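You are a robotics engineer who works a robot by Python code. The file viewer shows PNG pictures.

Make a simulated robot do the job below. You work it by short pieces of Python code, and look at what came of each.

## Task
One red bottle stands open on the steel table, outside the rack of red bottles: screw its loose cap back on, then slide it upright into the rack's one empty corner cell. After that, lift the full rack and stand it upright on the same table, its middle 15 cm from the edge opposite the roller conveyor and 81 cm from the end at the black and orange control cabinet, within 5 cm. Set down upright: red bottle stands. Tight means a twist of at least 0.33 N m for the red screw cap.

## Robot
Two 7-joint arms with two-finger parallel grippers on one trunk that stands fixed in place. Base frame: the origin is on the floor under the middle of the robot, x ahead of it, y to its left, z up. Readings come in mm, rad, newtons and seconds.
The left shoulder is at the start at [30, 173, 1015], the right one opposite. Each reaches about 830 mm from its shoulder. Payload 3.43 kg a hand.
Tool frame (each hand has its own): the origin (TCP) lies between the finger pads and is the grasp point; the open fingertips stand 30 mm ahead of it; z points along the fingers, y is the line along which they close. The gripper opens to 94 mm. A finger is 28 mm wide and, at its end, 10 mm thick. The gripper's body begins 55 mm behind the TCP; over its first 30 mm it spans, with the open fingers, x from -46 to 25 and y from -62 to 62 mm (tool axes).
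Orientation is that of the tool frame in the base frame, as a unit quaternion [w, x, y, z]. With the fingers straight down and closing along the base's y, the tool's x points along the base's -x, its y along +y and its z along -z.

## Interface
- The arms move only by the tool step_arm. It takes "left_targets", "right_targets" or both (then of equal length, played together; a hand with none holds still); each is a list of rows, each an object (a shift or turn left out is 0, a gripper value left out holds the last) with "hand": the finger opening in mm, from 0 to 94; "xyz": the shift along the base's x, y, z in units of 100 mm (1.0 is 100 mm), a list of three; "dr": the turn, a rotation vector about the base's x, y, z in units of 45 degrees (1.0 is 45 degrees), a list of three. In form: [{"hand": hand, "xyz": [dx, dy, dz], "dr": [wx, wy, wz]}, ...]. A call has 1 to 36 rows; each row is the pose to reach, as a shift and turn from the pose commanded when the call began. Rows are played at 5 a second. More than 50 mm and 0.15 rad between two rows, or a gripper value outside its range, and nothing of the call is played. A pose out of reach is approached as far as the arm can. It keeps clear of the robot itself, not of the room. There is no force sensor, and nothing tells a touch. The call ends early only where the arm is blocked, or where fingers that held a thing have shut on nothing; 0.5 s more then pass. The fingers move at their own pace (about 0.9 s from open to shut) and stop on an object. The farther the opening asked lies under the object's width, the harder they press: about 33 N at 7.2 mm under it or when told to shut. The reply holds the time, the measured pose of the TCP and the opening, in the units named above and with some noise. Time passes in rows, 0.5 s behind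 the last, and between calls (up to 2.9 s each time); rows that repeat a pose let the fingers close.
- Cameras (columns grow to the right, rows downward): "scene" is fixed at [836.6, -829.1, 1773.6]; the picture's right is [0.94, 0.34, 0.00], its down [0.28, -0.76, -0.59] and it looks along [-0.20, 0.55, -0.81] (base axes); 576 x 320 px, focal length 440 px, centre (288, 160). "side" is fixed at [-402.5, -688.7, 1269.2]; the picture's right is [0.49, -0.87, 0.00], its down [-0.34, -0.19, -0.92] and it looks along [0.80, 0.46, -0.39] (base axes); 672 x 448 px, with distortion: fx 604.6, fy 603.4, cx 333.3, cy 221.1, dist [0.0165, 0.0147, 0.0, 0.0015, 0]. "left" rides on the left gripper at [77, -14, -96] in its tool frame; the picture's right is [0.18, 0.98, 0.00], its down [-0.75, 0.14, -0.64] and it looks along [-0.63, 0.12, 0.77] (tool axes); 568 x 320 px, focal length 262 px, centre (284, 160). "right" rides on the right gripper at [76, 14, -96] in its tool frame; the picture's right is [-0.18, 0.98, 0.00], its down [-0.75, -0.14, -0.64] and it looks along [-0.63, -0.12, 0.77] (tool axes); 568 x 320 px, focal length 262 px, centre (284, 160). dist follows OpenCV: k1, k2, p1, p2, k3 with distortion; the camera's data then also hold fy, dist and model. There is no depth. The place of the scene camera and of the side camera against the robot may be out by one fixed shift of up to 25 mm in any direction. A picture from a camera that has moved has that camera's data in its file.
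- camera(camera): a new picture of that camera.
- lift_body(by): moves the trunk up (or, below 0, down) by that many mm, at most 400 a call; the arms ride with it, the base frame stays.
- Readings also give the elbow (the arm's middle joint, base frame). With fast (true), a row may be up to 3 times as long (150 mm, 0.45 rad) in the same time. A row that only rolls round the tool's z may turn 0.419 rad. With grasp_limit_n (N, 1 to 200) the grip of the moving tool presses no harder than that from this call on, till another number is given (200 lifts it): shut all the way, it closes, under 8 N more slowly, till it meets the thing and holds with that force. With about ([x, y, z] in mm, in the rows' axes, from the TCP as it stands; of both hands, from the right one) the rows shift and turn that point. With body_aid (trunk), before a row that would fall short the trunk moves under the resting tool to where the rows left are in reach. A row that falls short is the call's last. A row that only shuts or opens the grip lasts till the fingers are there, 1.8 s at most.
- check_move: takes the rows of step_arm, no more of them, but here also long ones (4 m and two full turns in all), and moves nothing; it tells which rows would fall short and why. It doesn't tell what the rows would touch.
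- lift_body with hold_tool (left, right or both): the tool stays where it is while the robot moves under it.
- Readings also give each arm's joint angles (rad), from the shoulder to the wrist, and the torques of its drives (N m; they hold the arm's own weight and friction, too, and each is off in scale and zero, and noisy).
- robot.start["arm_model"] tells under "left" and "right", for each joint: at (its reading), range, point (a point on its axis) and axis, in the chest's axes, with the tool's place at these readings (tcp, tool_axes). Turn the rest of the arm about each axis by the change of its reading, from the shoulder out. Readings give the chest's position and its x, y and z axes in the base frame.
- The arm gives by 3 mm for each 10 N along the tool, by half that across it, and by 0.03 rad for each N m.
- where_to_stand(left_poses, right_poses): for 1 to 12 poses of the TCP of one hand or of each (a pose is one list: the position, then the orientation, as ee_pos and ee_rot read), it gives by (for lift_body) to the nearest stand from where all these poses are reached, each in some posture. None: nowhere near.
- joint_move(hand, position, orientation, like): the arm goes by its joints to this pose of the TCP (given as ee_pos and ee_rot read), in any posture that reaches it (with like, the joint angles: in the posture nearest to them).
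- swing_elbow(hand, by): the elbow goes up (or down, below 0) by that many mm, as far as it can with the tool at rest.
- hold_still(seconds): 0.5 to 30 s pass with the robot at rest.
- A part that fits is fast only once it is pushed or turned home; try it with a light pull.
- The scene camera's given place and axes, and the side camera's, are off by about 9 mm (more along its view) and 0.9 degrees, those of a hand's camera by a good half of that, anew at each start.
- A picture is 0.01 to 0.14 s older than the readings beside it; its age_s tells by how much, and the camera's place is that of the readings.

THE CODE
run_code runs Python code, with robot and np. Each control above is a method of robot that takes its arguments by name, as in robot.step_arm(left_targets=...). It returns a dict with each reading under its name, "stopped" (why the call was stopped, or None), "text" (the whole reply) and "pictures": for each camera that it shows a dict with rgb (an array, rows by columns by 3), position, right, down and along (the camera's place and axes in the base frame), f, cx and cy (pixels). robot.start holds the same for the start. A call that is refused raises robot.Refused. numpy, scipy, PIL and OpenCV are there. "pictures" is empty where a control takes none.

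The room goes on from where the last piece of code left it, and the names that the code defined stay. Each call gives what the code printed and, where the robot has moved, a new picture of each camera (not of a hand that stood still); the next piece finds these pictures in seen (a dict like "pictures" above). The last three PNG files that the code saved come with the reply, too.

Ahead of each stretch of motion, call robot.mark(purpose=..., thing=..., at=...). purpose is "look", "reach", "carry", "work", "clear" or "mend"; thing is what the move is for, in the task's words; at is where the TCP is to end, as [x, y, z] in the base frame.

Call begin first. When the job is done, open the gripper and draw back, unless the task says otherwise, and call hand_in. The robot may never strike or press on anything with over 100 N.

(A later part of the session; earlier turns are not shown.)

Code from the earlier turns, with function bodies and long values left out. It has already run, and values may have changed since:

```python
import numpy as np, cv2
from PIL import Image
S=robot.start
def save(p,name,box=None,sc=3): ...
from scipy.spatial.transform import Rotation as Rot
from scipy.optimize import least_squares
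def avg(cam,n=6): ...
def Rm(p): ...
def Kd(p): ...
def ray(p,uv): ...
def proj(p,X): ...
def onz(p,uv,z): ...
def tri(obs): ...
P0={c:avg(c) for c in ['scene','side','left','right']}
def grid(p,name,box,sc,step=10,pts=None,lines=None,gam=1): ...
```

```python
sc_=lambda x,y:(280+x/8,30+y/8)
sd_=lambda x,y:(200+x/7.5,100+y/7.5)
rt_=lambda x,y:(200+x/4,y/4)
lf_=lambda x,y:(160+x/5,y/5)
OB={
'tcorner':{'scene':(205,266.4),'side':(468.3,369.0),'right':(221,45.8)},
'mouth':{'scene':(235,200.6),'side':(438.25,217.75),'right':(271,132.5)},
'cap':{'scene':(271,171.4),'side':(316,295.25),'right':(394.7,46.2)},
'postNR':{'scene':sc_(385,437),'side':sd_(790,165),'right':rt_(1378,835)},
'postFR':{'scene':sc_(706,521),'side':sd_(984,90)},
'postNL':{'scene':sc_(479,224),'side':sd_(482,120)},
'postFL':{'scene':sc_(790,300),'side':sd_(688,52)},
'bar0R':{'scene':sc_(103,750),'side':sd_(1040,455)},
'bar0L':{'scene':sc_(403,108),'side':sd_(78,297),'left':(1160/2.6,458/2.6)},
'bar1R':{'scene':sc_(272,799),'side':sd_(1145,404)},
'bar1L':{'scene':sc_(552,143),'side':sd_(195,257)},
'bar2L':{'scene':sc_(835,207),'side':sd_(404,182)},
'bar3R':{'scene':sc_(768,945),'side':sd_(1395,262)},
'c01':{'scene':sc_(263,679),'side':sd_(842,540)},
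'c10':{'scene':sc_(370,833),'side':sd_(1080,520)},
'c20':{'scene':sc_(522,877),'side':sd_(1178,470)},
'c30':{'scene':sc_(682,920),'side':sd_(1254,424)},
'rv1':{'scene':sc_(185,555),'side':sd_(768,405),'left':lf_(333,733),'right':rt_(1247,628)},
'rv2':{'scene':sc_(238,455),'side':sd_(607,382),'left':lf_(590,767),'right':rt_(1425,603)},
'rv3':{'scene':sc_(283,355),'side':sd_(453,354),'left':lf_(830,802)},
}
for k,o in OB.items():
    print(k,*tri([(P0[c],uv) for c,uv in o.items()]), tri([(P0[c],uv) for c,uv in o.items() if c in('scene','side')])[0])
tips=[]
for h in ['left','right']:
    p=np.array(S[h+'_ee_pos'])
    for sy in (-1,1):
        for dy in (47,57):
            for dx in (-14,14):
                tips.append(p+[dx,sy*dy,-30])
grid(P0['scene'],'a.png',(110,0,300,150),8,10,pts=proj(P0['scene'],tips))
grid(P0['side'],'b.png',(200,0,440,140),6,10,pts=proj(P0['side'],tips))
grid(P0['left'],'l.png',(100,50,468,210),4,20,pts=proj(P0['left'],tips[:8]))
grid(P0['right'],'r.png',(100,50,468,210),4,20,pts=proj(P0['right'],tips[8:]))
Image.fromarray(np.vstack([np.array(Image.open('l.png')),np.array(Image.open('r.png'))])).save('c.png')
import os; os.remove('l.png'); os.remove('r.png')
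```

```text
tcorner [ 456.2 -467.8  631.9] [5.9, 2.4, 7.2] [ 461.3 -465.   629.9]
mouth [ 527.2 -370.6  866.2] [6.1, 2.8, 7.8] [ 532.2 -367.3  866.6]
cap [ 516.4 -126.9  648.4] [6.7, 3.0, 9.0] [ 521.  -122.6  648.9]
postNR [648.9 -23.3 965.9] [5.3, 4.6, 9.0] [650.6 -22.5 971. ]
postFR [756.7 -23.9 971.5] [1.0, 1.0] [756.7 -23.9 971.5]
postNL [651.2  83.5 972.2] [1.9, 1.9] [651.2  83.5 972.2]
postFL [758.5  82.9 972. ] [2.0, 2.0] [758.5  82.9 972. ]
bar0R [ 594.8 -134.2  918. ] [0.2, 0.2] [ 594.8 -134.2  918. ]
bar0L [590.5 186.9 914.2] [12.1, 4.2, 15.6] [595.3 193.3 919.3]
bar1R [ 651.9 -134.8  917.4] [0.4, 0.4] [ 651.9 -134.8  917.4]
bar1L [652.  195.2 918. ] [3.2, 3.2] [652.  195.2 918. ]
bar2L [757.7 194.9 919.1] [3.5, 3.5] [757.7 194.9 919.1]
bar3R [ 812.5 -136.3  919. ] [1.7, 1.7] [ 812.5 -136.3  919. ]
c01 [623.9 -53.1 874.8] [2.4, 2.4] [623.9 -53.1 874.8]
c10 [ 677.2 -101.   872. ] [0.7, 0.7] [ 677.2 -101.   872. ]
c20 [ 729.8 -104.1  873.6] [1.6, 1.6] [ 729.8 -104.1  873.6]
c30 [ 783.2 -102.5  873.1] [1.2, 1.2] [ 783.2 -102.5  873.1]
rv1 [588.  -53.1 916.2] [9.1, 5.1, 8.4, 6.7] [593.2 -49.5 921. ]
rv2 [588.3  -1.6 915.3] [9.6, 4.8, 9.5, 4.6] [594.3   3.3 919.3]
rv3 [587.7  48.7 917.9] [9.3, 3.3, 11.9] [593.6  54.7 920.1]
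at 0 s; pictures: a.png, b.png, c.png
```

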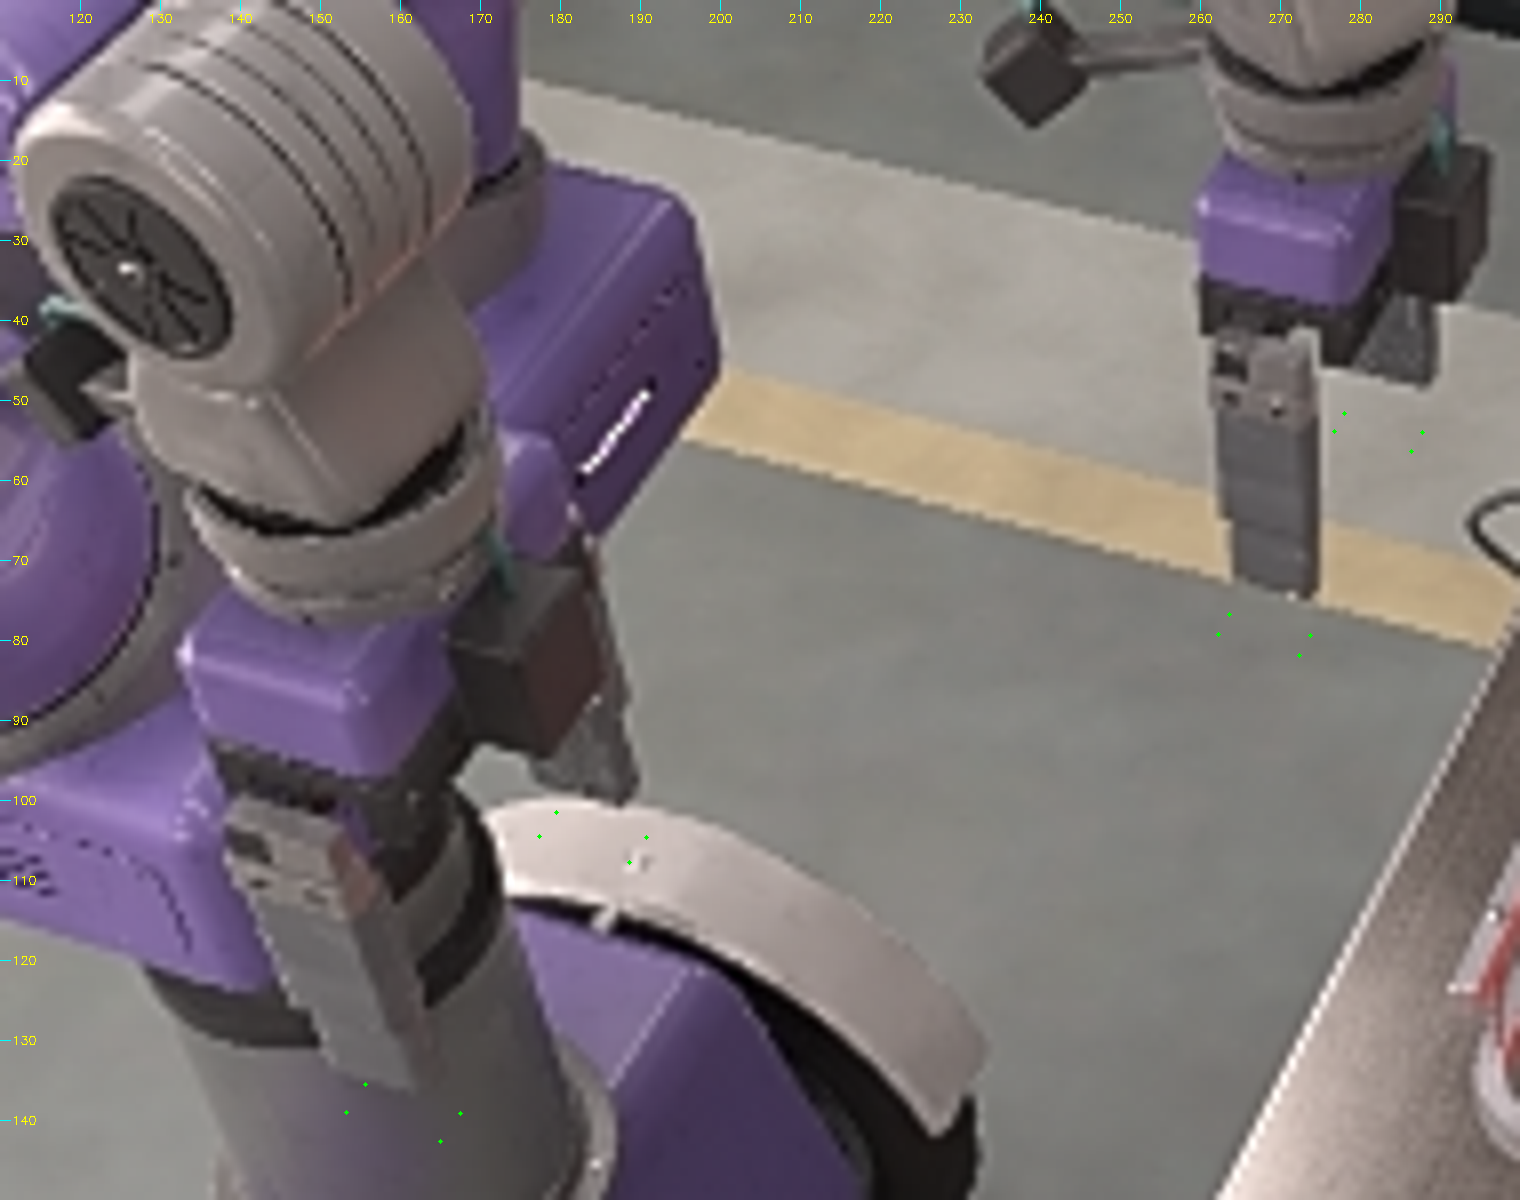

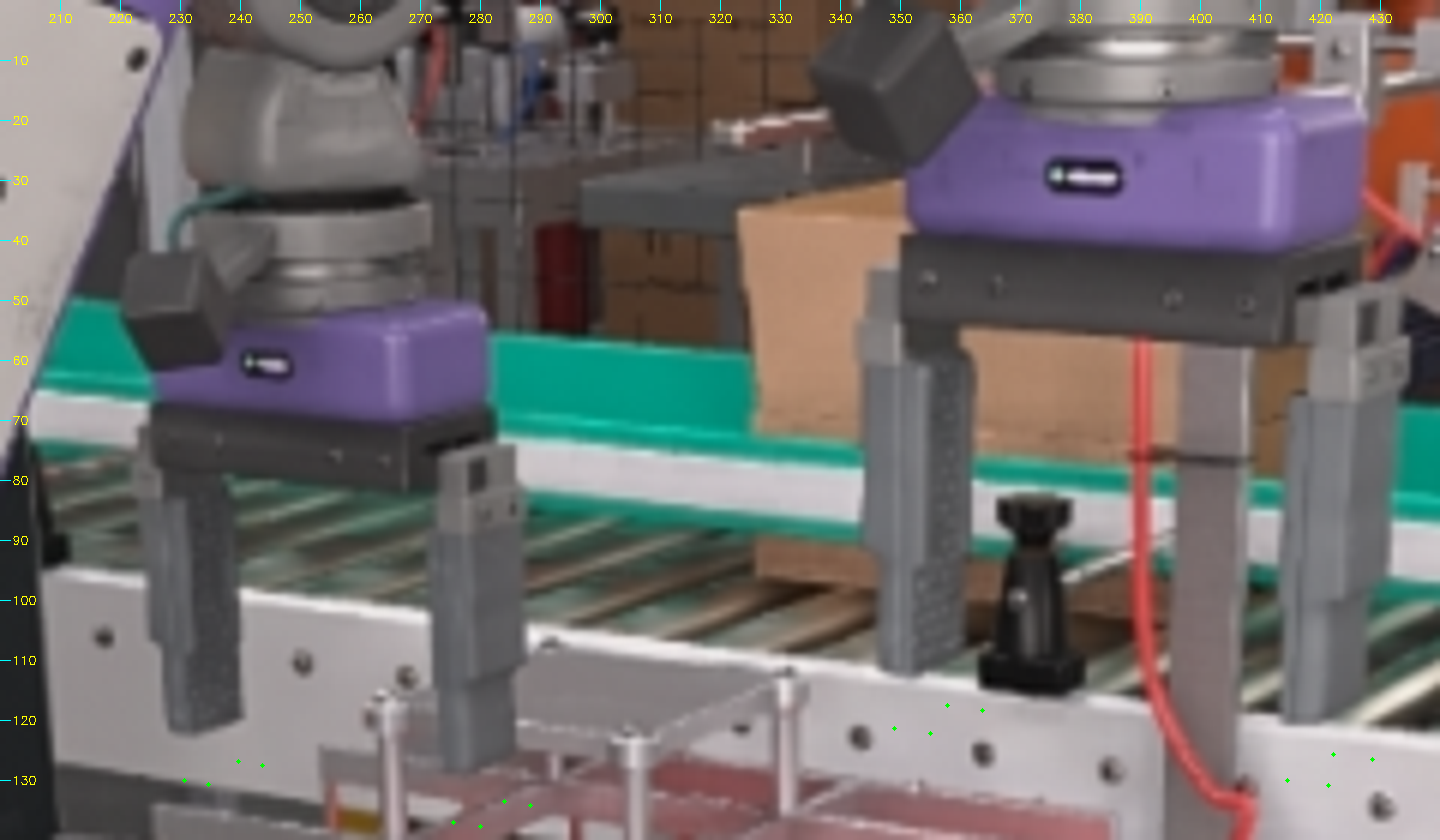

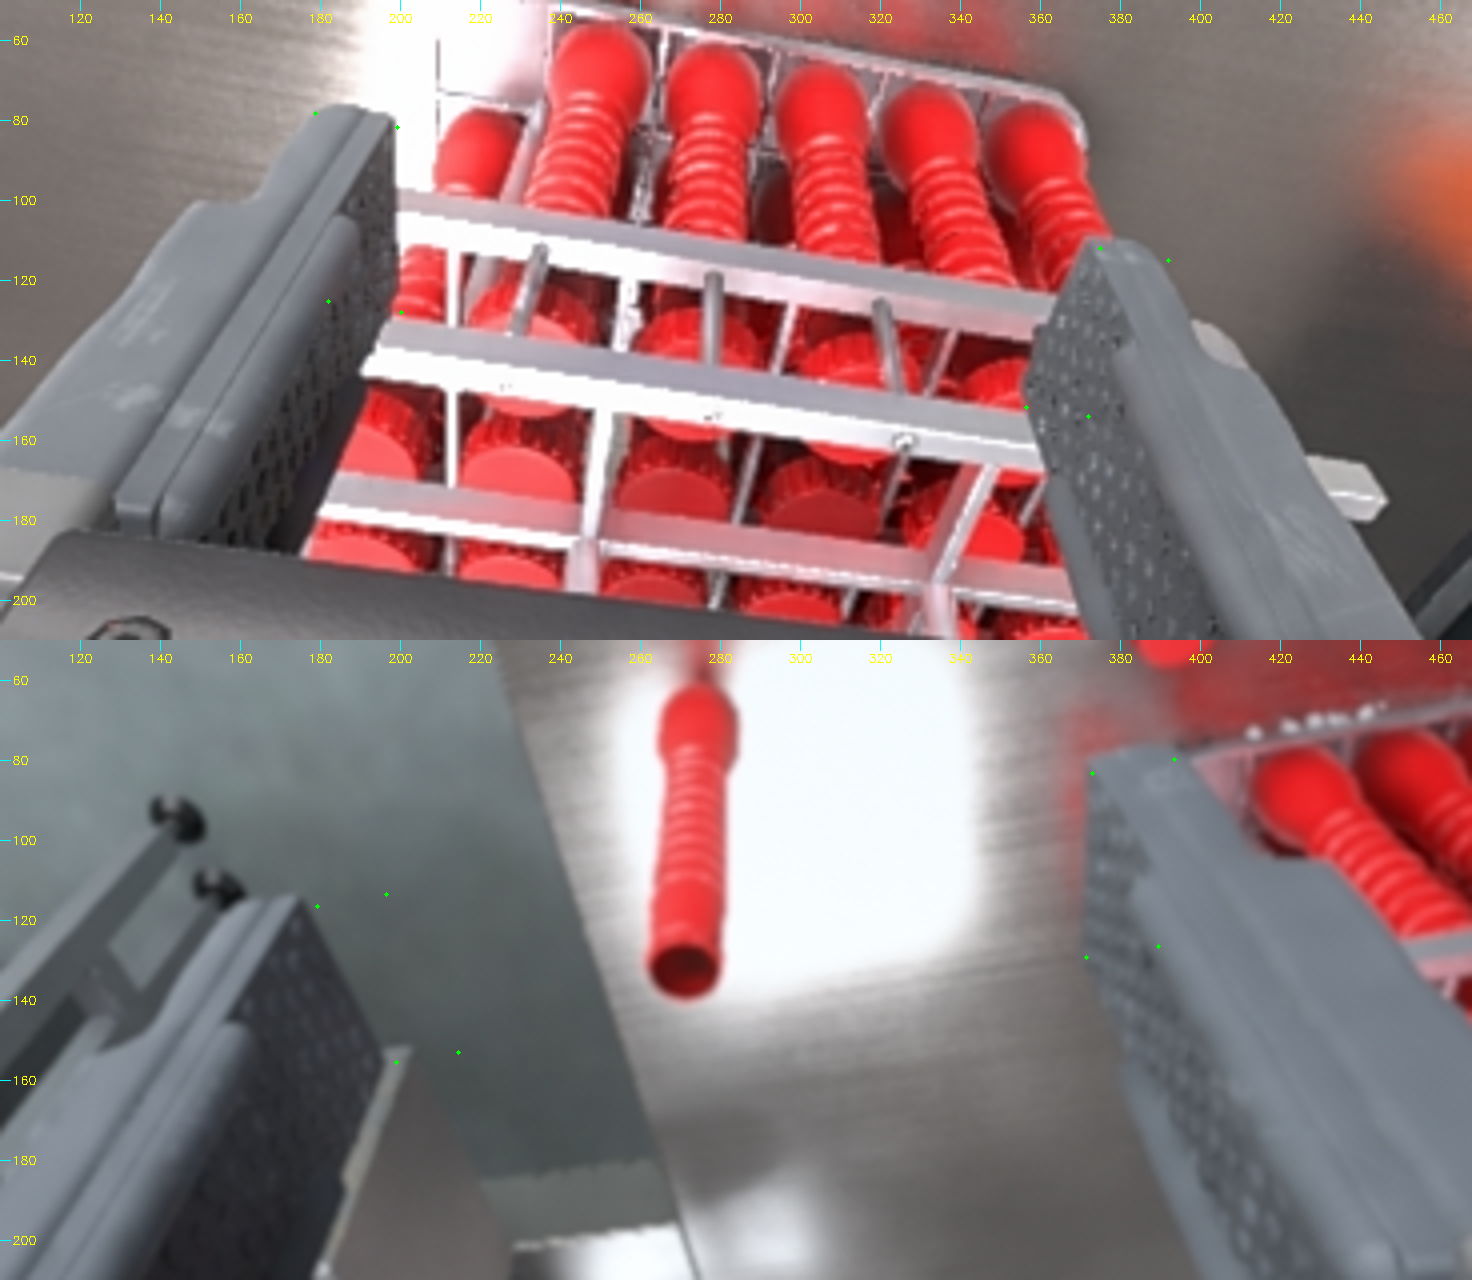

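```python
grid(P0['right'],'a.png',(0,60,568,320),2.7,20,gam=0.7)
grid(P0['left'],'b.png',(0,60,568,320),2.7,20,gam=0.8)
grid(P0['side'],'c.png',(290,200,480,380),8,10)
```

```text
at 0 s; pictures: a.png, b.png, c.png
```

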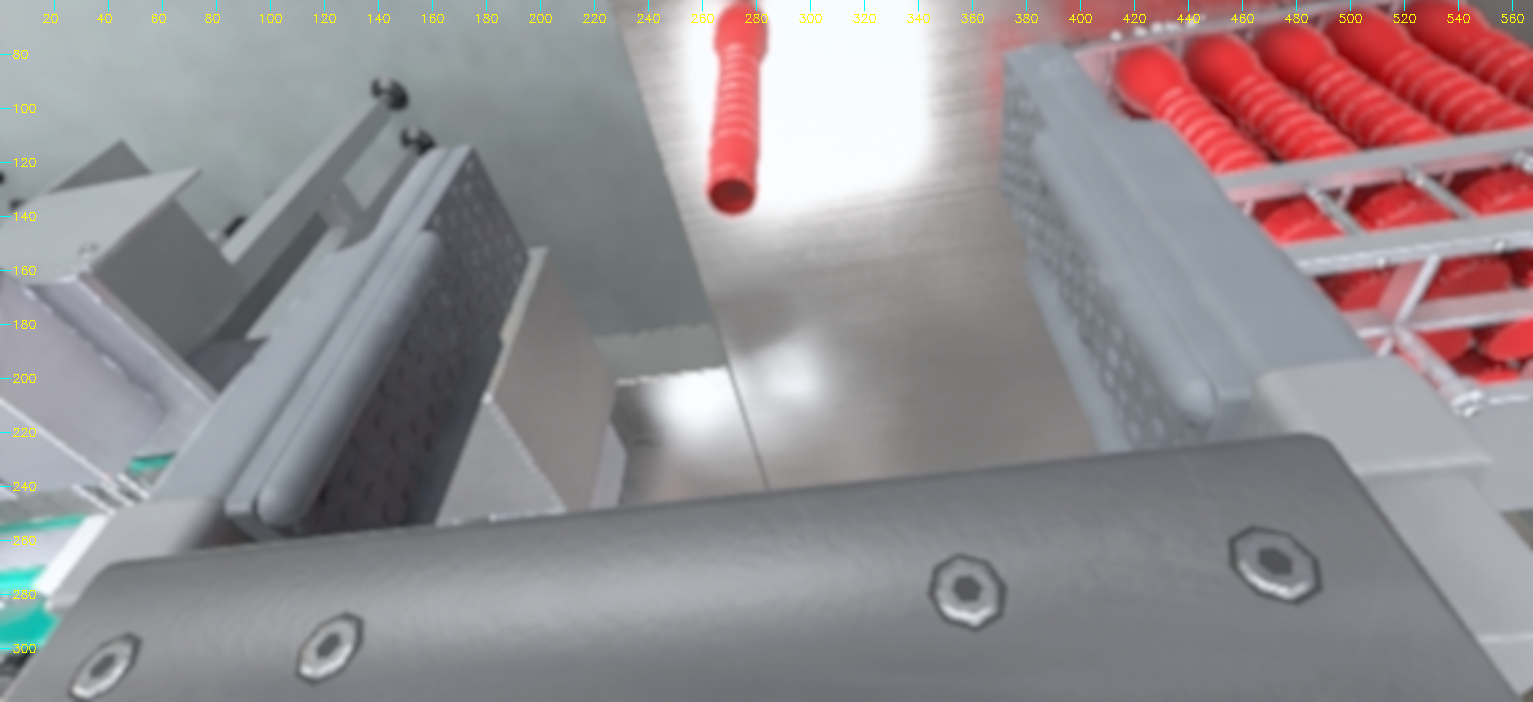

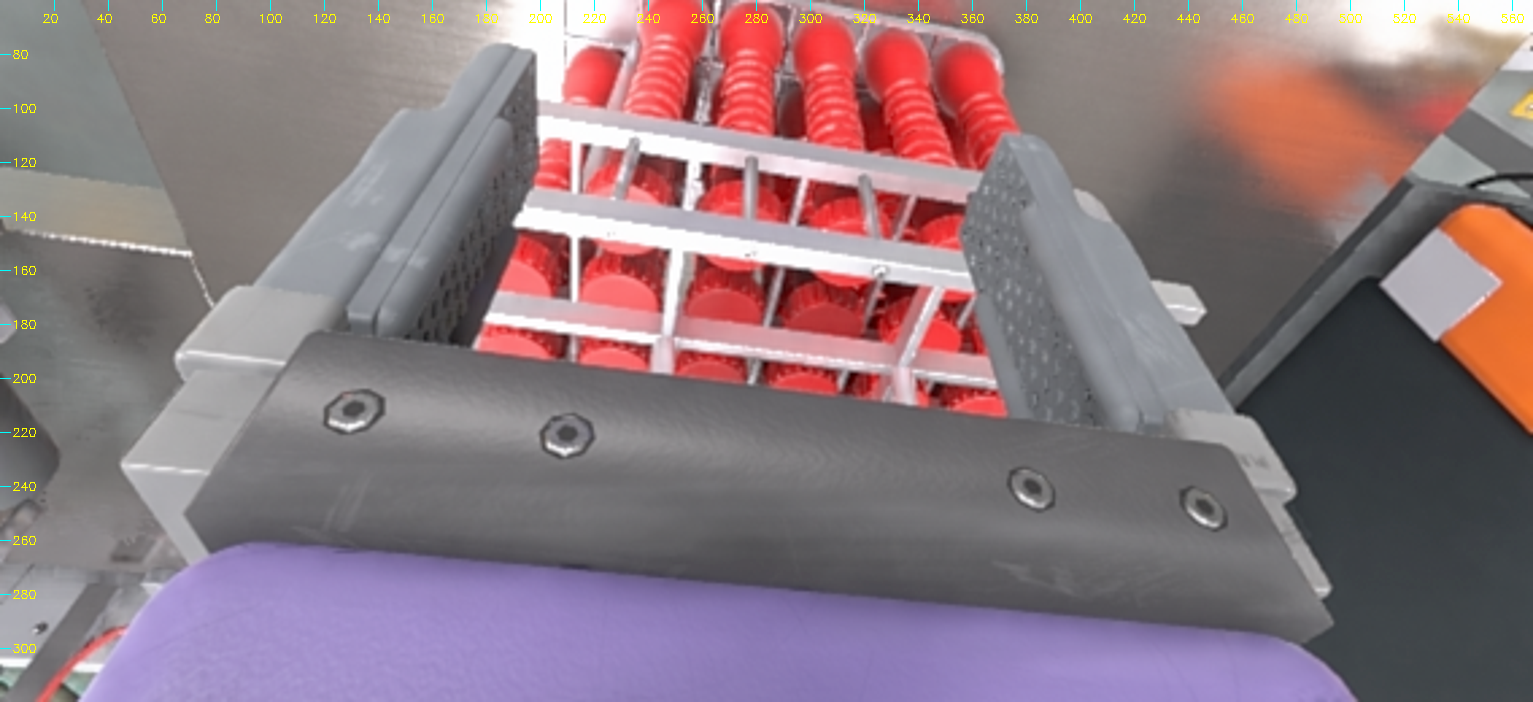

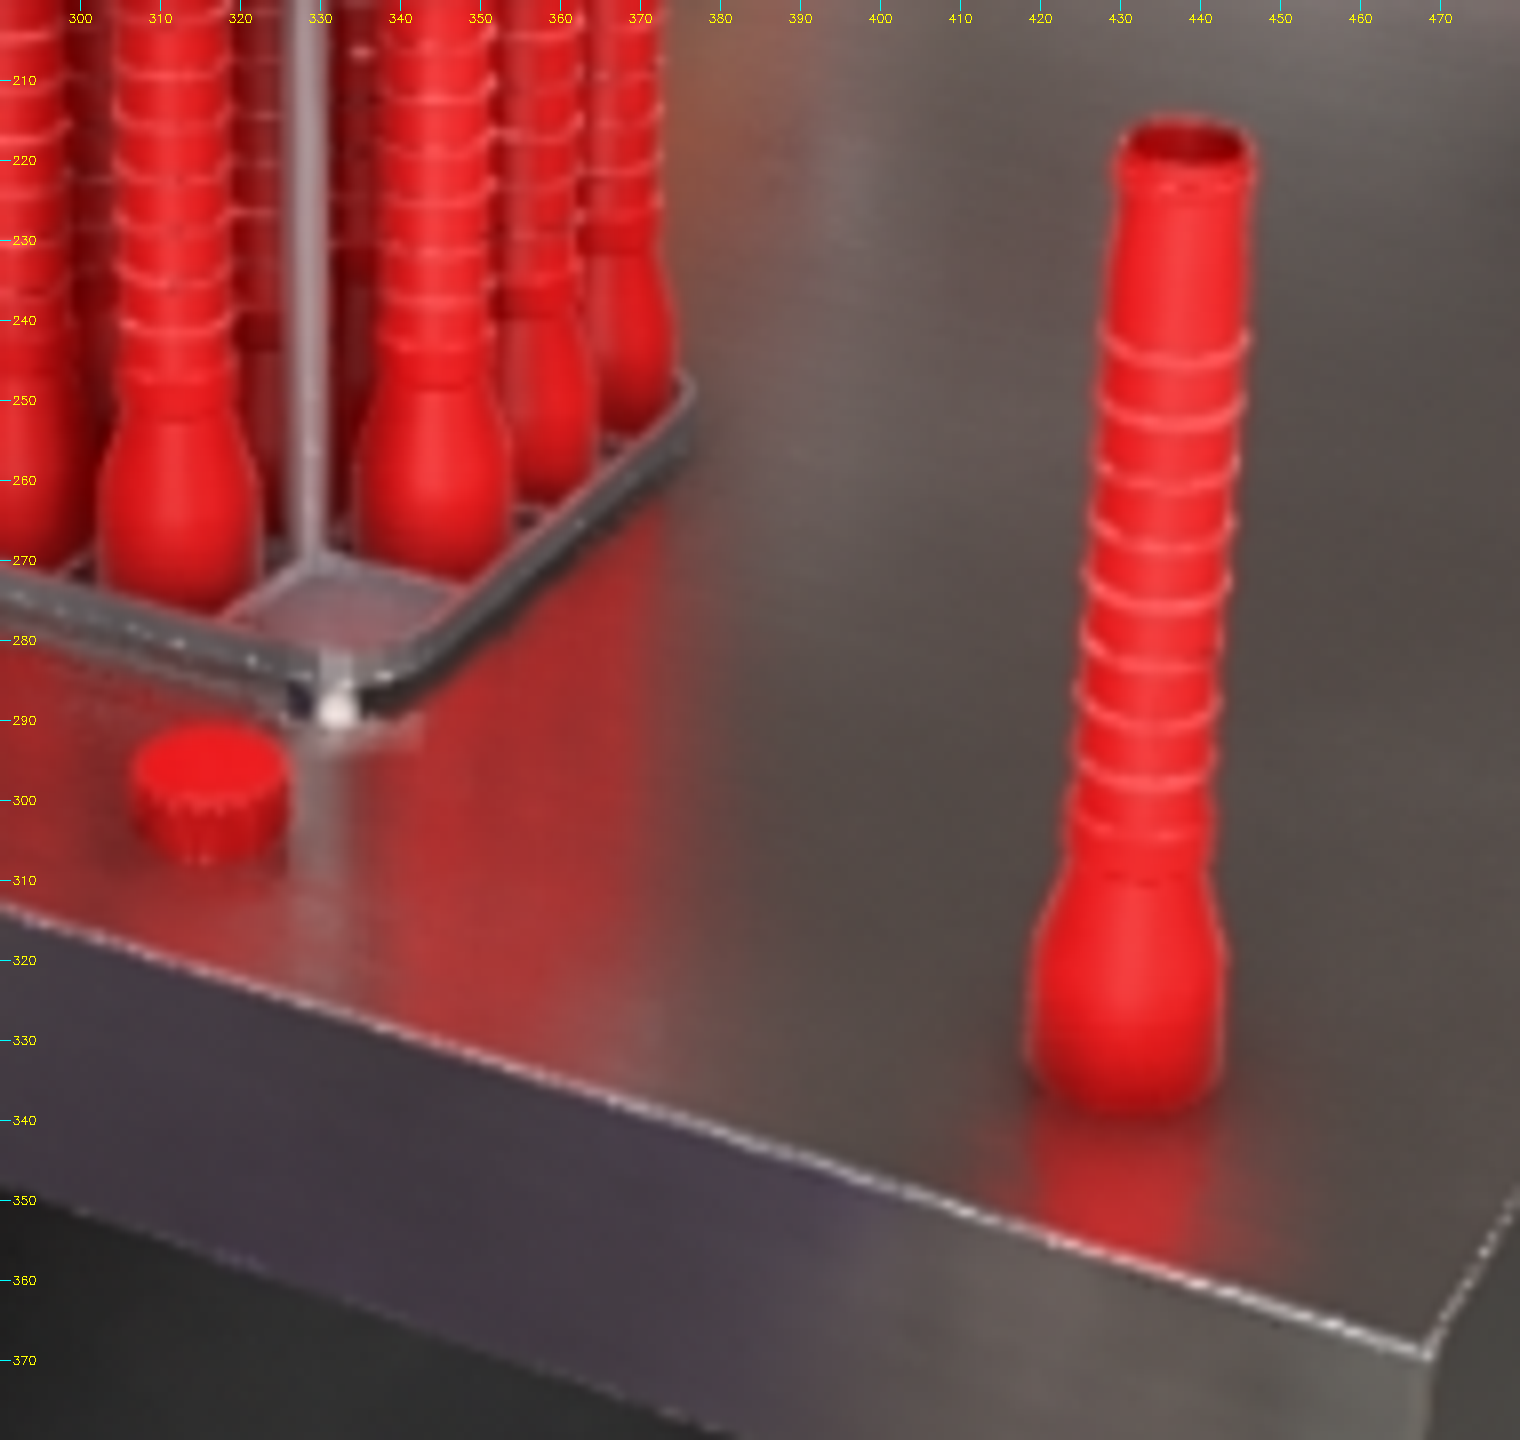

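```python
def q2R(q): return Rot.from_quat([q[1],q[2],q[3],q[0]]).as_matrix()
def R2q(R):
    q=Rot.from_matrix(R).as_quat(); return [float(q[3]),float(q[0]),float(q[1]),float(q[2])]
def state(r): return {h:(np.array(r[h+'_ee_pos'],float),q2R(r[h+'_ee_rot']),float(r[h+'_width'])) for h in('left','right')}
r=robot.camera(camera='left'); print(r.keys()); print(r['text'])
for i in range(3):
    r=robot.camera(camera='left'); print(r.get('left_ee_pos'),r.get('left_ee_rot'),r['pictures']['left']['position'])
st0=state(S)
for h in ('left','right'):
    p,R,w=st0[h]; print(h,R.T@(P0[h]['position']-p), Rm(P0[h])@R)
```

```text
dict_keys(['stopped', 'text', 'taken', 'pictures'])
taken
None None [ 426.2  -29.2 1107.3]
None None [ 426.2  -29.2 1107.3]
None None [ 426.2  -29.2 1107.3]
left [ 75.437 -15.249 -96.751] [[ 0.183  0.983 -0.002]
 [-0.755  0.14  -0.641]
 [-0.63   0.118  0.768]]
right [ 76.691  13.1   -95.647] [[-0.184  0.983 -0.001]
 [-0.752 -0.141 -0.644]
 [-0.633 -0.118  0.765]]
at 0 s; pictures: none, as the robot has not moved
```

```python
def orth(M):
    u,s,v=np.linalg.svd(np.array(M,float)); return u@v
MNT={'left':(np.array([76.5,-14.2,-96.2]),orth([[0.184,0.983,0],[-0.7533,0.141,-0.6424],[-0.6314,0.1182,0.7664]])),
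     'right':(np.array([76.5,14.2,-96.2]),orth([[-0.184,0.983,0],[-0.7533,-0.141,-0.6424],[-0.6314,-0.1182,0.7664]]))}
def tcp_of(h,p):
    t,M=MNT[h]; R=Rm(p).T@M; return np.array(p['position'])-R@t,R
CAMS=['scene','side','left','right']
COR={c:np.zeros(6) for c in CAMS}
def fix(c,p,cor=None):
    x=(cor or COR)[c]; M=Rm(p); q=dict(p)
    q['position']=np.array(p['position'])+M.T@x[:3]
    M2=Rot.from_rotvec(x[3:]).as_matrix()@M
    q['right'],q['down'],q['along']=M2
    return q
h_=lambda x,y:(x/2.7,60+y/2.7)
s6=lambda x,y:(200+x/6,y/6)
s8=lambda x,y:(110+x/8,y/8)
# tool features: name -> (x,y,z prior, sigmas, on finger)
TF={'so':([19,44,-64],[5,5,5],0),'si':([19,24,-64],[5,5,5],0),
    'tA':([13,0,30],[0.8,0.3,0.5],1),'tB':([-13,0,30],[0.8,0.3,0.5],1),
    'rail':([19,58,-55],[5,5,1],0),'car':([14,20,-48],[5,8,8],1),'pb':([14,3,-35],[2,3,10],1),
    'tM':([0,5,30],[0.01,0.5,0.5],1),'tO':([0,10,30],[0.01,0.5,0.5],1),'tI':([0,0,30],[0.01,0.3,0.5],1)}
TL=(*tcp_of('left',P0['left']),94.);TR=(*tcp_of('right',P0['right']),94.)
TOBS=[]  # cam, picture, toolpose, feature, sign, uv, sigma
for f,s,uv in [('so',-1,(354,408)),('si',-1,(567,433)),('si',1,(1031,487)),('so',1,(1204,507))]: TOBS.append(('left',P0['left'],TL,f,s,h_(*uv),0.5))
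for f,s,uv in [('tA',-1,(535,52)),('tB',-1,(537,178)),('tA',1,(1005,135)),('tB',1,(961,235)),('rail',-1,(310,332)),('rail',1,(1227,444)),('car',-1,(176,356)),('car',1,(1295,490)),('pb',-1,(373,317)),('pb',1,(1140,415))]: TOBS.append(('left',P0['left'],TL,f,s,h_(*uv),1.3))
for f,s,uv in [('so',-1,(104,666)),('si',-1,(329,646)),('si',1,(967,588)),('so',1,(1275,562))]: TOBS.append(('right',P0['right'],TR,f,s,h_(*uv),0.5))
for f,s,uv in [('tA',-1,(470,146)),('tB',-1,(528,258)),('tA',1,(1005,53)),('tB',1,(1002,192)),('rail',-1,(103,565)),('rail',1,(1322,432)),('car',1,(1492,460)),('pb',-1,(253,508)),('pb',1,(1220,403))]: TOBS.append(('right',P0['right'],TR,f,s,h_(*uv),1.3))
for T,f,s,uv,sg in [(TR,'so',1,(928,280),.4),(TR,'si',1,(995,286),.4),(TR,'si',-1,(1174,298),.4),(TR,'so',-1,(1247,303),.4),(TL,'si',1,(218,440),.5),(TL,'si',-1,(337,455),.5),(TL,'so',-1,(386,460),.5),
                 (TL,'tM',1,(203,725),.7),(TL,'tM',-1,(478,765),.7),(TR,'tM',1,(920,667),.7),(TR,'tM',-1,(1325,716),.7)]: TOBS.append(('side',P0['side'],T,f,s,s6(*uv),sg))
for T,f,s,uv in [(TL,'tO',-1,(1272,592)),(TL,'tI',1,(1393,380)),(TR,'tO',-1,(1370,1078)),(TR,'tI',1,(1581,792))]: TOBS.append(('scene',P0['scene'],T,f,s,s8(*uv),0.7))
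OB['mouth']['side']=(290+1186/8,200+143/8); OB['cap']['side']=(290+211/8,200+763/8); OB['tcorner']['side']=(290+1428/8,200+1355/8)
WOBS=[(c,P0[c],k,uv,0.6 if k in('mouth','cap','tcorner') else 1.0) for k,o in OB.items() for c,uv in o.items()]
WP={k:tri([(P0[c],uv) for c,uv in o.items()])[0] for k,o in OB.items()}
SAMEZ=[['postNR','postFR','postNL','postFL'],['bar0R','bar0L','bar1R','bar1L','bar2L','bar3R'],['c01','c10','c20','c30'],['rv1','rv2','rv3']]
TFV={k:np.array(v[0],float) for k,v in TF.items()}
def fproj(p,M,cor,X):
    c=Rot.from_rotvec(cor[3:]).as_matrix()@(M@(X-p['position'])-cor[:3])
    x,y=c[0]/c[2],c[1]/c[2]
    if 'dist' in p:
        k1,k2,p1,p2,k3=p['dist']; r2=x*x+y*y; g=1+k1*r2+k2*r2*r2
        x,y=x*g+2*p1*x*y+p2*(r2+2*x*x),y*g+p1*(r2+2*y*y)+2*p2*x*y
    return np.array([p['f']*x+p['cx'],p.get('fy',p['f'])*y+p['cy']])
def BA(verbose=True):
    global COR,WP,TFV
    for c,p,k,uv,sg in WOBS:
        if k not in WP: WP[k]=tri([(fix(c2,p2),uv2) for c2,p2,k2,uv2,_ in WOBS if k2==k])[0]
    wk=list(WP); tk=list(TF)
    Ms={id(o[1]):Rm(o[1]) for o in TOBS+WOBS}
    def unpack(x):
        cor={c:x[6*i:6*i+6]*[1,1,1,.001,.001,.001] for i,c in enumerate(CAMS)}
        tf={k:x[24+3*i:27+3*i] for i,k in enumerate(tk)}; o=24+3*len(tk)
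        return cor,tf,{k:x[o+3*i:o+3*i+3] for i,k in enumerate(wk)}
    def res(x):
        cor,tf,wp=unpack(x); r=[]
        for c,p,T,f,s,uv,sg in TOBS:
            v=tf[f].copy(); v[1]=s*(v[1]+TF[f][2]*T[2]/2)
            r+=list((fproj(p,Ms[id(p)],cor[c],T[0]+T[1]@v)-uv)/sg)
        for c,p,k,uv,sg in WOBS: r+=list((fproj(p,Ms[id(p)],cor[c],wp[k])-uv)/sg)
        for c in CAMS: r+=list(cor[c]/([14,14,20,.01,.01,.01] if c in('scene','side') else [4,4,8,.006,.006,.006]))
        for k in tk: r+=list((tf[k]-TF[k][0])/TF[k][1])
        r+=[(tf['so'][0]-tf['si'][0])/.05,(tf['so'][2]-tf['si'][2])/.05,(tf['tA'][0]+tf['tB'][0])/.2]
        for g in SAMEZ:
            z=np.array([wp[k][2] for k in g]); r+=list((z-z.mean())/.5)
        return np.array(r)
    x0=np.concatenate([COR[c]*[1,1,1,1000,1000,1000] for c in CAMS]+[TFV[k] for k in tk]+[WP[k] for k in wk])
    s=least_squares(res,x0,loss='soft_l1',f_scale=1.5,max_nfev=25)
    COR,TFV,WP=unpack(s.x); sd=np.sqrt(np.diag(np.linalg.inv(s.jac.T@s.jac))); a,b,cc=unpack(sd)
    r=res(s.x); print('rms',np.sqrt((r**2).mean()))
    for i,o in enumerate(TOBS+WOBS):
        if np.hypot(*r[2*i:2*i+2])>2.2: print('  big',o[0],o[3:5] if i<len(TOBS) else o[2],r[2*i:2*i+2]*o[-1])
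    if verbose:
        for c in CAMS: print(c,COR[c],a[c])
        for k in tk: print(k,TFV[k].round(1),end='; ')
        print()
        for k in wk: print(k,WP[k].round(1),cc[k].round(1))
BA()
```

```text
rms 15.340886359393501
  big left ('tB', -1) [ 1.609 -2.436]
  big scene ('tI', 1) [-0.006  2.015]
  big scene ('tO', -1) [-120.526   -0.181]
  big scene ('tI', 1) [-122.929    1.012]
  big scene tcorner [ 0.475 -3.121]
  big side tcorner [-0.202 -3.043]
  big scene mouth [ 0.357 -1.694]
  big scene cap [-0.084 -1.357]
  big side cap [-0.026 -1.895]
  big scene bar0L [-1.91   1.437]
scene [-5.206  8.32   6.431  0.004 -0.     0.004] [7.927 6.36  7.812 0.006 0.007 0.004]
side [ 8.138 12.991  7.641 -0.     0.003  0.001] [3.199 3.181 4.413 0.003 0.003 0.003]
left [ 0.924  3.253 -6.134  0.006  0.006  0.002] [0.328 0.751 1.005 0.005 0.003 0.002]
right [ 4.369 -2.02  12.164  0.005 -0.004 -0.001] [0.254 0.638 0.928 0.004 0.002 0.001]
so [ 24.4  39.6 -64.9]; si [ 24.4  21.7 -64.9]; tA [13.5  0.9 29.6]; tB [-13.5   0.5  28.8]; rail [ 24.   47.1 -56.3]; car [ 15.4  15.4 -54.7]; pb [ 13.1   1.2 -44.5]; tM [ 0.   5.5 31. ]; tO [-0.   9.6 29.8]; tI [-0.   0.1 29.7]; 
tcorner [ 460.2 -468.7  624.7] [2.3 1.8 5.7]
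mouth [ 529.8 -372.2  856.2] [1.8 1.1 2.3]
cap [ 518.6 -130.6  642.1] [2.2 1.7 4.4]
postNR [645.  -31.8 958.5] [2.8 2.2 1.7]
postFR [753.8 -29.8 958.8] [3.1 2.8 1.8]
postNL [648.7  76.9 958.8] [3.1 3.1 1.8]
postFL [755.8  77.1 958.8] [3.3 3.3 1.8]
bar0R [ 591.7 -141.1  906.7] [2.6 2.2 1.8]
bar0L [586.8 180.2 906.7] [2.1 2.4 1.8]
bar1R [ 648.6 -141.6  906.7] [2.7 2.3 1.8]
bar1L [649.6 187.6 906.7] [3.4 3.6 1.8]
bar2L [755.2 188.7 906.8] [3.7 3.9 1.8]
bar3R [ 809.6 -141.   906.8] [3.3 2.9 1.8]
c01 [621.3 -60.2 862.6] [2.8 2.6 2.1]
c10 [ 673.8 -108.2  862.5] [2.9 2.5 2.1]
c20 [ 726.9 -110.7  862.5] [3.  2.5 2.1]
c30 [ 780.1 -108.8  862.5] [3.2 2.7 2.2]
rv1 [591.1 -57.2 908. ] [1.5 1.1 1.5]
rv2 [590.3  -5.4 908. ] [1.6 1.1 1.5]
rv3 [589.3  45.3 908.1] [1.7 1.3 1.5]
at 0 s; pictures: none, as the robot has not moved
```

```python
TOBS[-2]=('scene',P0['scene'],TR,'tO',-1,s8(370,1078),0.7)
TOBS[-1]=('scene',P0['scene'],TR,'tI',1,s8(581,792),0.7)
BA()
F={c:fix(c,P0[c]) for c in CAMS}
zt=WP['tcorner'][2]
print('far-left corner',onz(F['scene'],sc_(315,60),zt),onz(F['scene'],sc_(720,140),zt))
print('left cam left edge',onz(F['left'],(1475/2.6,190/2.6),zt),onz(F['left'],(1180/2.6,520/2.6),zt))
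print('left cam near edge',onz(F['left'],(1130/2.6,2/2.6),zt),onz(F['left'],(1470/2.6,78/2.6),zt))
print('right cam near edge',onz(F['right'],rt_(84,183),zt),onz(F['right'],rt_(950,7),zt),onz(F['right'],rt_(325,918),zt))
print('side',onz(F['side'],(290,313.3),zt),onz(F['side'],(1277/2.2,400/2.2),zt))
grid(P0['scene'],'a.png',(195,150,315,280),10,10)
```

```text
rms 0.5272653594979643
scene [-2.435  8.488 31.392  0.004  0.003 -0.   ] [5.918 4.677 4.134 0.004 0.005 0.003]
side [10.55   5.327 14.412  0.008  0.006 -0.003] [2.761 2.776 3.779 0.003 0.003 0.003]
left [ 0.785  3.324 -3.749  0.001  0.006  0.002] [0.311 0.624 0.788 0.004 0.003 0.002]
right [ 4.498 -1.998 14.395 -0.    -0.003 -0.001] [0.238 0.529 0.712 0.003 0.002 0.001]
so [ 23.3  39.4 -63. ]; si [ 23.3  21.6 -63. ]; tA [13.5  0.4 29.8]; tB [-13.5   0.3  29.5]; rail [ 22.6  47.1 -54.3]; car [ 13.8  15.7 -52.4]; pb [ 12.1   1.  -42.7]; tM [ 0.   5.3 30.7]; tO [ 0.  10.1 30. ]; tI [-0.   0.1 30. ]; 
tcorner [ 459.5 -467.1  618.3] [1.8 1.3 2.7]
mouth [ 529.8 -371.   852.7] [1.4 0.9 1.6]
cap [ 517.7 -129.2  636.3] [1.9 1.4 2.5]
postNR [644.5 -31.8 954.2] [2.3 1.9 1.5]
postFR [749.7 -32.4 954.3] [2.7 2.5 1.5]
postNL [646.1  73.5 954.3] [2.7 2.7 1.5]
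postFL [751.2  72.8 954.3] [2.9 2.8 1.5]
bar0R [ 591.3 -140.7  902.1] [2.4 2.1 1.5]
bar0L [589.9 182.1 902.1] [1.8 2.1 1.5]
bar1R [ 647.  -141.7  902.1] [2.5 2.2 1.5]
bar1L [645.9 182.6 902.1] [2.9 3.1 1.5]
bar2L [749.9 182.8 902.1] [3.1 3.2 1.5]
bar3R [ 804.6 -142.2  902.1] [2.9 2.6 1.5]
c01 [619.8 -60.6 857.8] [2.6 2.5 1.8]
c10 [ 671.3 -108.6  857.7] [2.6 2.3 1.8]
c20 [ 723.4 -111.1  857.7] [2.7 2.3 1.8]
c30 [ 775.5 -109.6  857.7] [2.8 2.4 1.8]
rv1 [591.9 -57.1 904.2] [1.4 1.  1.3]
rv2 [591.   -5.1 904.2] [1.4 1.  1.3]
rv3 [590.3  45.3 904.3] [1.6 1.3 1.4]
far-left corner [457.261 541.741 618.299] [659.237 552.139 618.299]
left cam left edge [520.047 537.959 618.299] [889.939 540.198 618.299]
left cam near edge [456.912 223.795 618.299] [455.578 469.188 618.299]
right cam near edge [ 459.185 -467.076  618.299] [458.143 -52.092 618.299] [1091.1   -464.949  618.299]
side [ 458.928 -103.836  618.299] [1548.026 -466.961  618.299]
at 0 s; pictures: a.png
```

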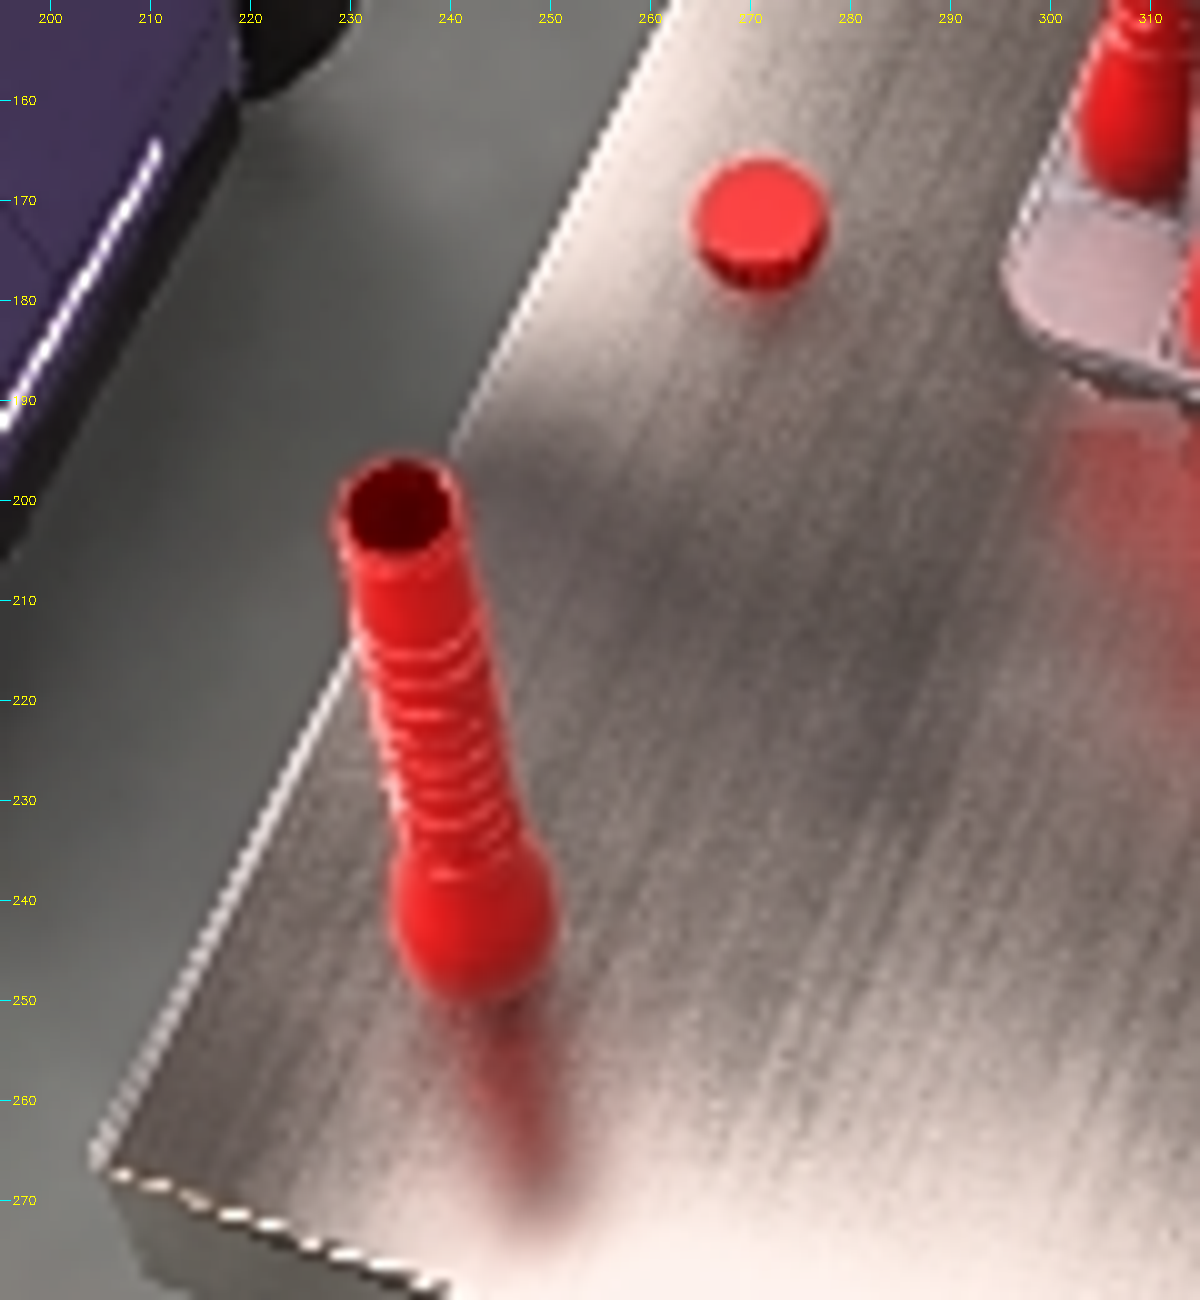

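```python
AM=S['arm_model']
def FK(h,q,cz=1015.):
    m=AM[h]; R=np.eye(3); t=np.zeros(3); pts=[]; axs=[]
    for i in range(7):
        a=np.array(m['axis'][i]); a/=np.linalg.norm(a); p=np.array(m['point'][i])
        pts.append(R@p+t+[0,0,cz]); axs.append(R@a)
        Ri=cv2.Rodrigues(a*(q[i]-m['at'][i]))[0]
        t=t+R@(p-Ri@p); R=R@Ri
    return R@np.array(m['tcp'])+t+[0,0,cz], R@orth(np.array(m['tool_axes']).T), np.array(pts), np.array(axs)
def IK(h,p,R,q0,cz=1015.,w=0.5):
    rg=np.array(AM[h]['range']); q0=np.clip(q0,rg[:,0]+.031,rg[:,1]-.031)
    def res(q):
        a,B,_,_=FK(h,q,cz); return np.r_[a-p,200*Rot.from_matrix(B@R.T).as_rotvec(),w*(q-q0)]
    s=least_squares(res,q0,bounds=(rg[:,0]+.03,rg[:,1]-.03),max_nfev=60); return s.x,np.linalg.norm(s.fun[:6])
for h in AM:
    P=np.array(AM[h]['point']); print(np.linalg.norm(P[3]-P[1]),np.linalg.norm(P[5]-P[3]),np.linalg.norm(P[5]-AM[h]['tcp']))
    for q4 in (0.035,0.2,0.4,0.6):
        q=np.array(AM[h]['at']);q[3]=q4;P=FK(h,q)[2];print(q4,np.linalg.norm(P[5]-P[1]))
def circ(c,r,n=40): 
    t=np.linspace(0,2*np.pi,n); return np.c_[c[0]+r*np.cos(t),c[1]+r*np.sin(t),np.full(n,c[2])]
def rrect(cx,cy,a,b,r,z):
    L=[]
    for (sx,sy,t0) in [(1,1,0),(-1,1,90),(-1,-1,180),(1,-1,270)]:
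        for t in np.radians(np.linspace(t0,t0+90,7)): L.append([cx+sx*(a-r)+r*np.cos(t),cy+sy*(b-r)+r*np.sin(t),z])
    return np.array(L+L[:1])
def rack(cx,cy,dz=0):
    L=[rrect(cx,cy,111,162.5,30,838),rrect(cx,cy,103,154.5,22,838),rrect(cx,cy,105,156.5,24,632)]
    for x in(-107,-52,52,107): L.append(np.array([[cx+x,cy-162,902],[cx+x,cy+162,902]]))
    for y in(-52,52): L.append(np.array([[cx-107,cy+y,902],[cx+107,cy+y,902]]))
    L.append(rrect(cx,cy,52,52,1,952))
    L.append(np.array([[cx-103,cy-103,836],[cx-51.5,cy-103,836],[cx-51.5,cy-154.5,836]]))
    L.append(np.array([[cx-51.5,cy-103,836],[cx-51.5,cy-103,630]]))
    return [l+[0,0,dz] for l in L]
Ls=rack(698,20.5)+[circ([517.7,-129.2,636],20.5),circ([517.7,-129.2,618],20.5),circ([529.8,-371,852.7],15),circ([529.8,-371,640],22.5),circ([529.8,-371,618],15)]
grid(F['scene'],'a.png',(260,30,420,210),8,10,lines=[proj(F['scene'],l) for l in Ls])
grid(F['side'],'b.png',(200,100,460,345),6,10,lines=[proj(F['side'],l) for l in Ls])
grid(F['left'],'c.png',(180,0,460,220),5,10,lines=[proj(F['left'],l) for l in Ls[:-3]])
```

```text
324.3740125225817 299.6990156807326 205.00002439024246
0.035 621.1659477100769
0.2 624.0107776227248
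0.4 621.7774641274871
0.6 613.3414376706411
324.4060572800699 299.72097023731925 205.0
0.035 621.2275525541155
0.2 624.0659191605137
0.4 621.8242792540515
0.6 613.3794661040292
at 0 s; pictures: a.png, b.png, c.png
```

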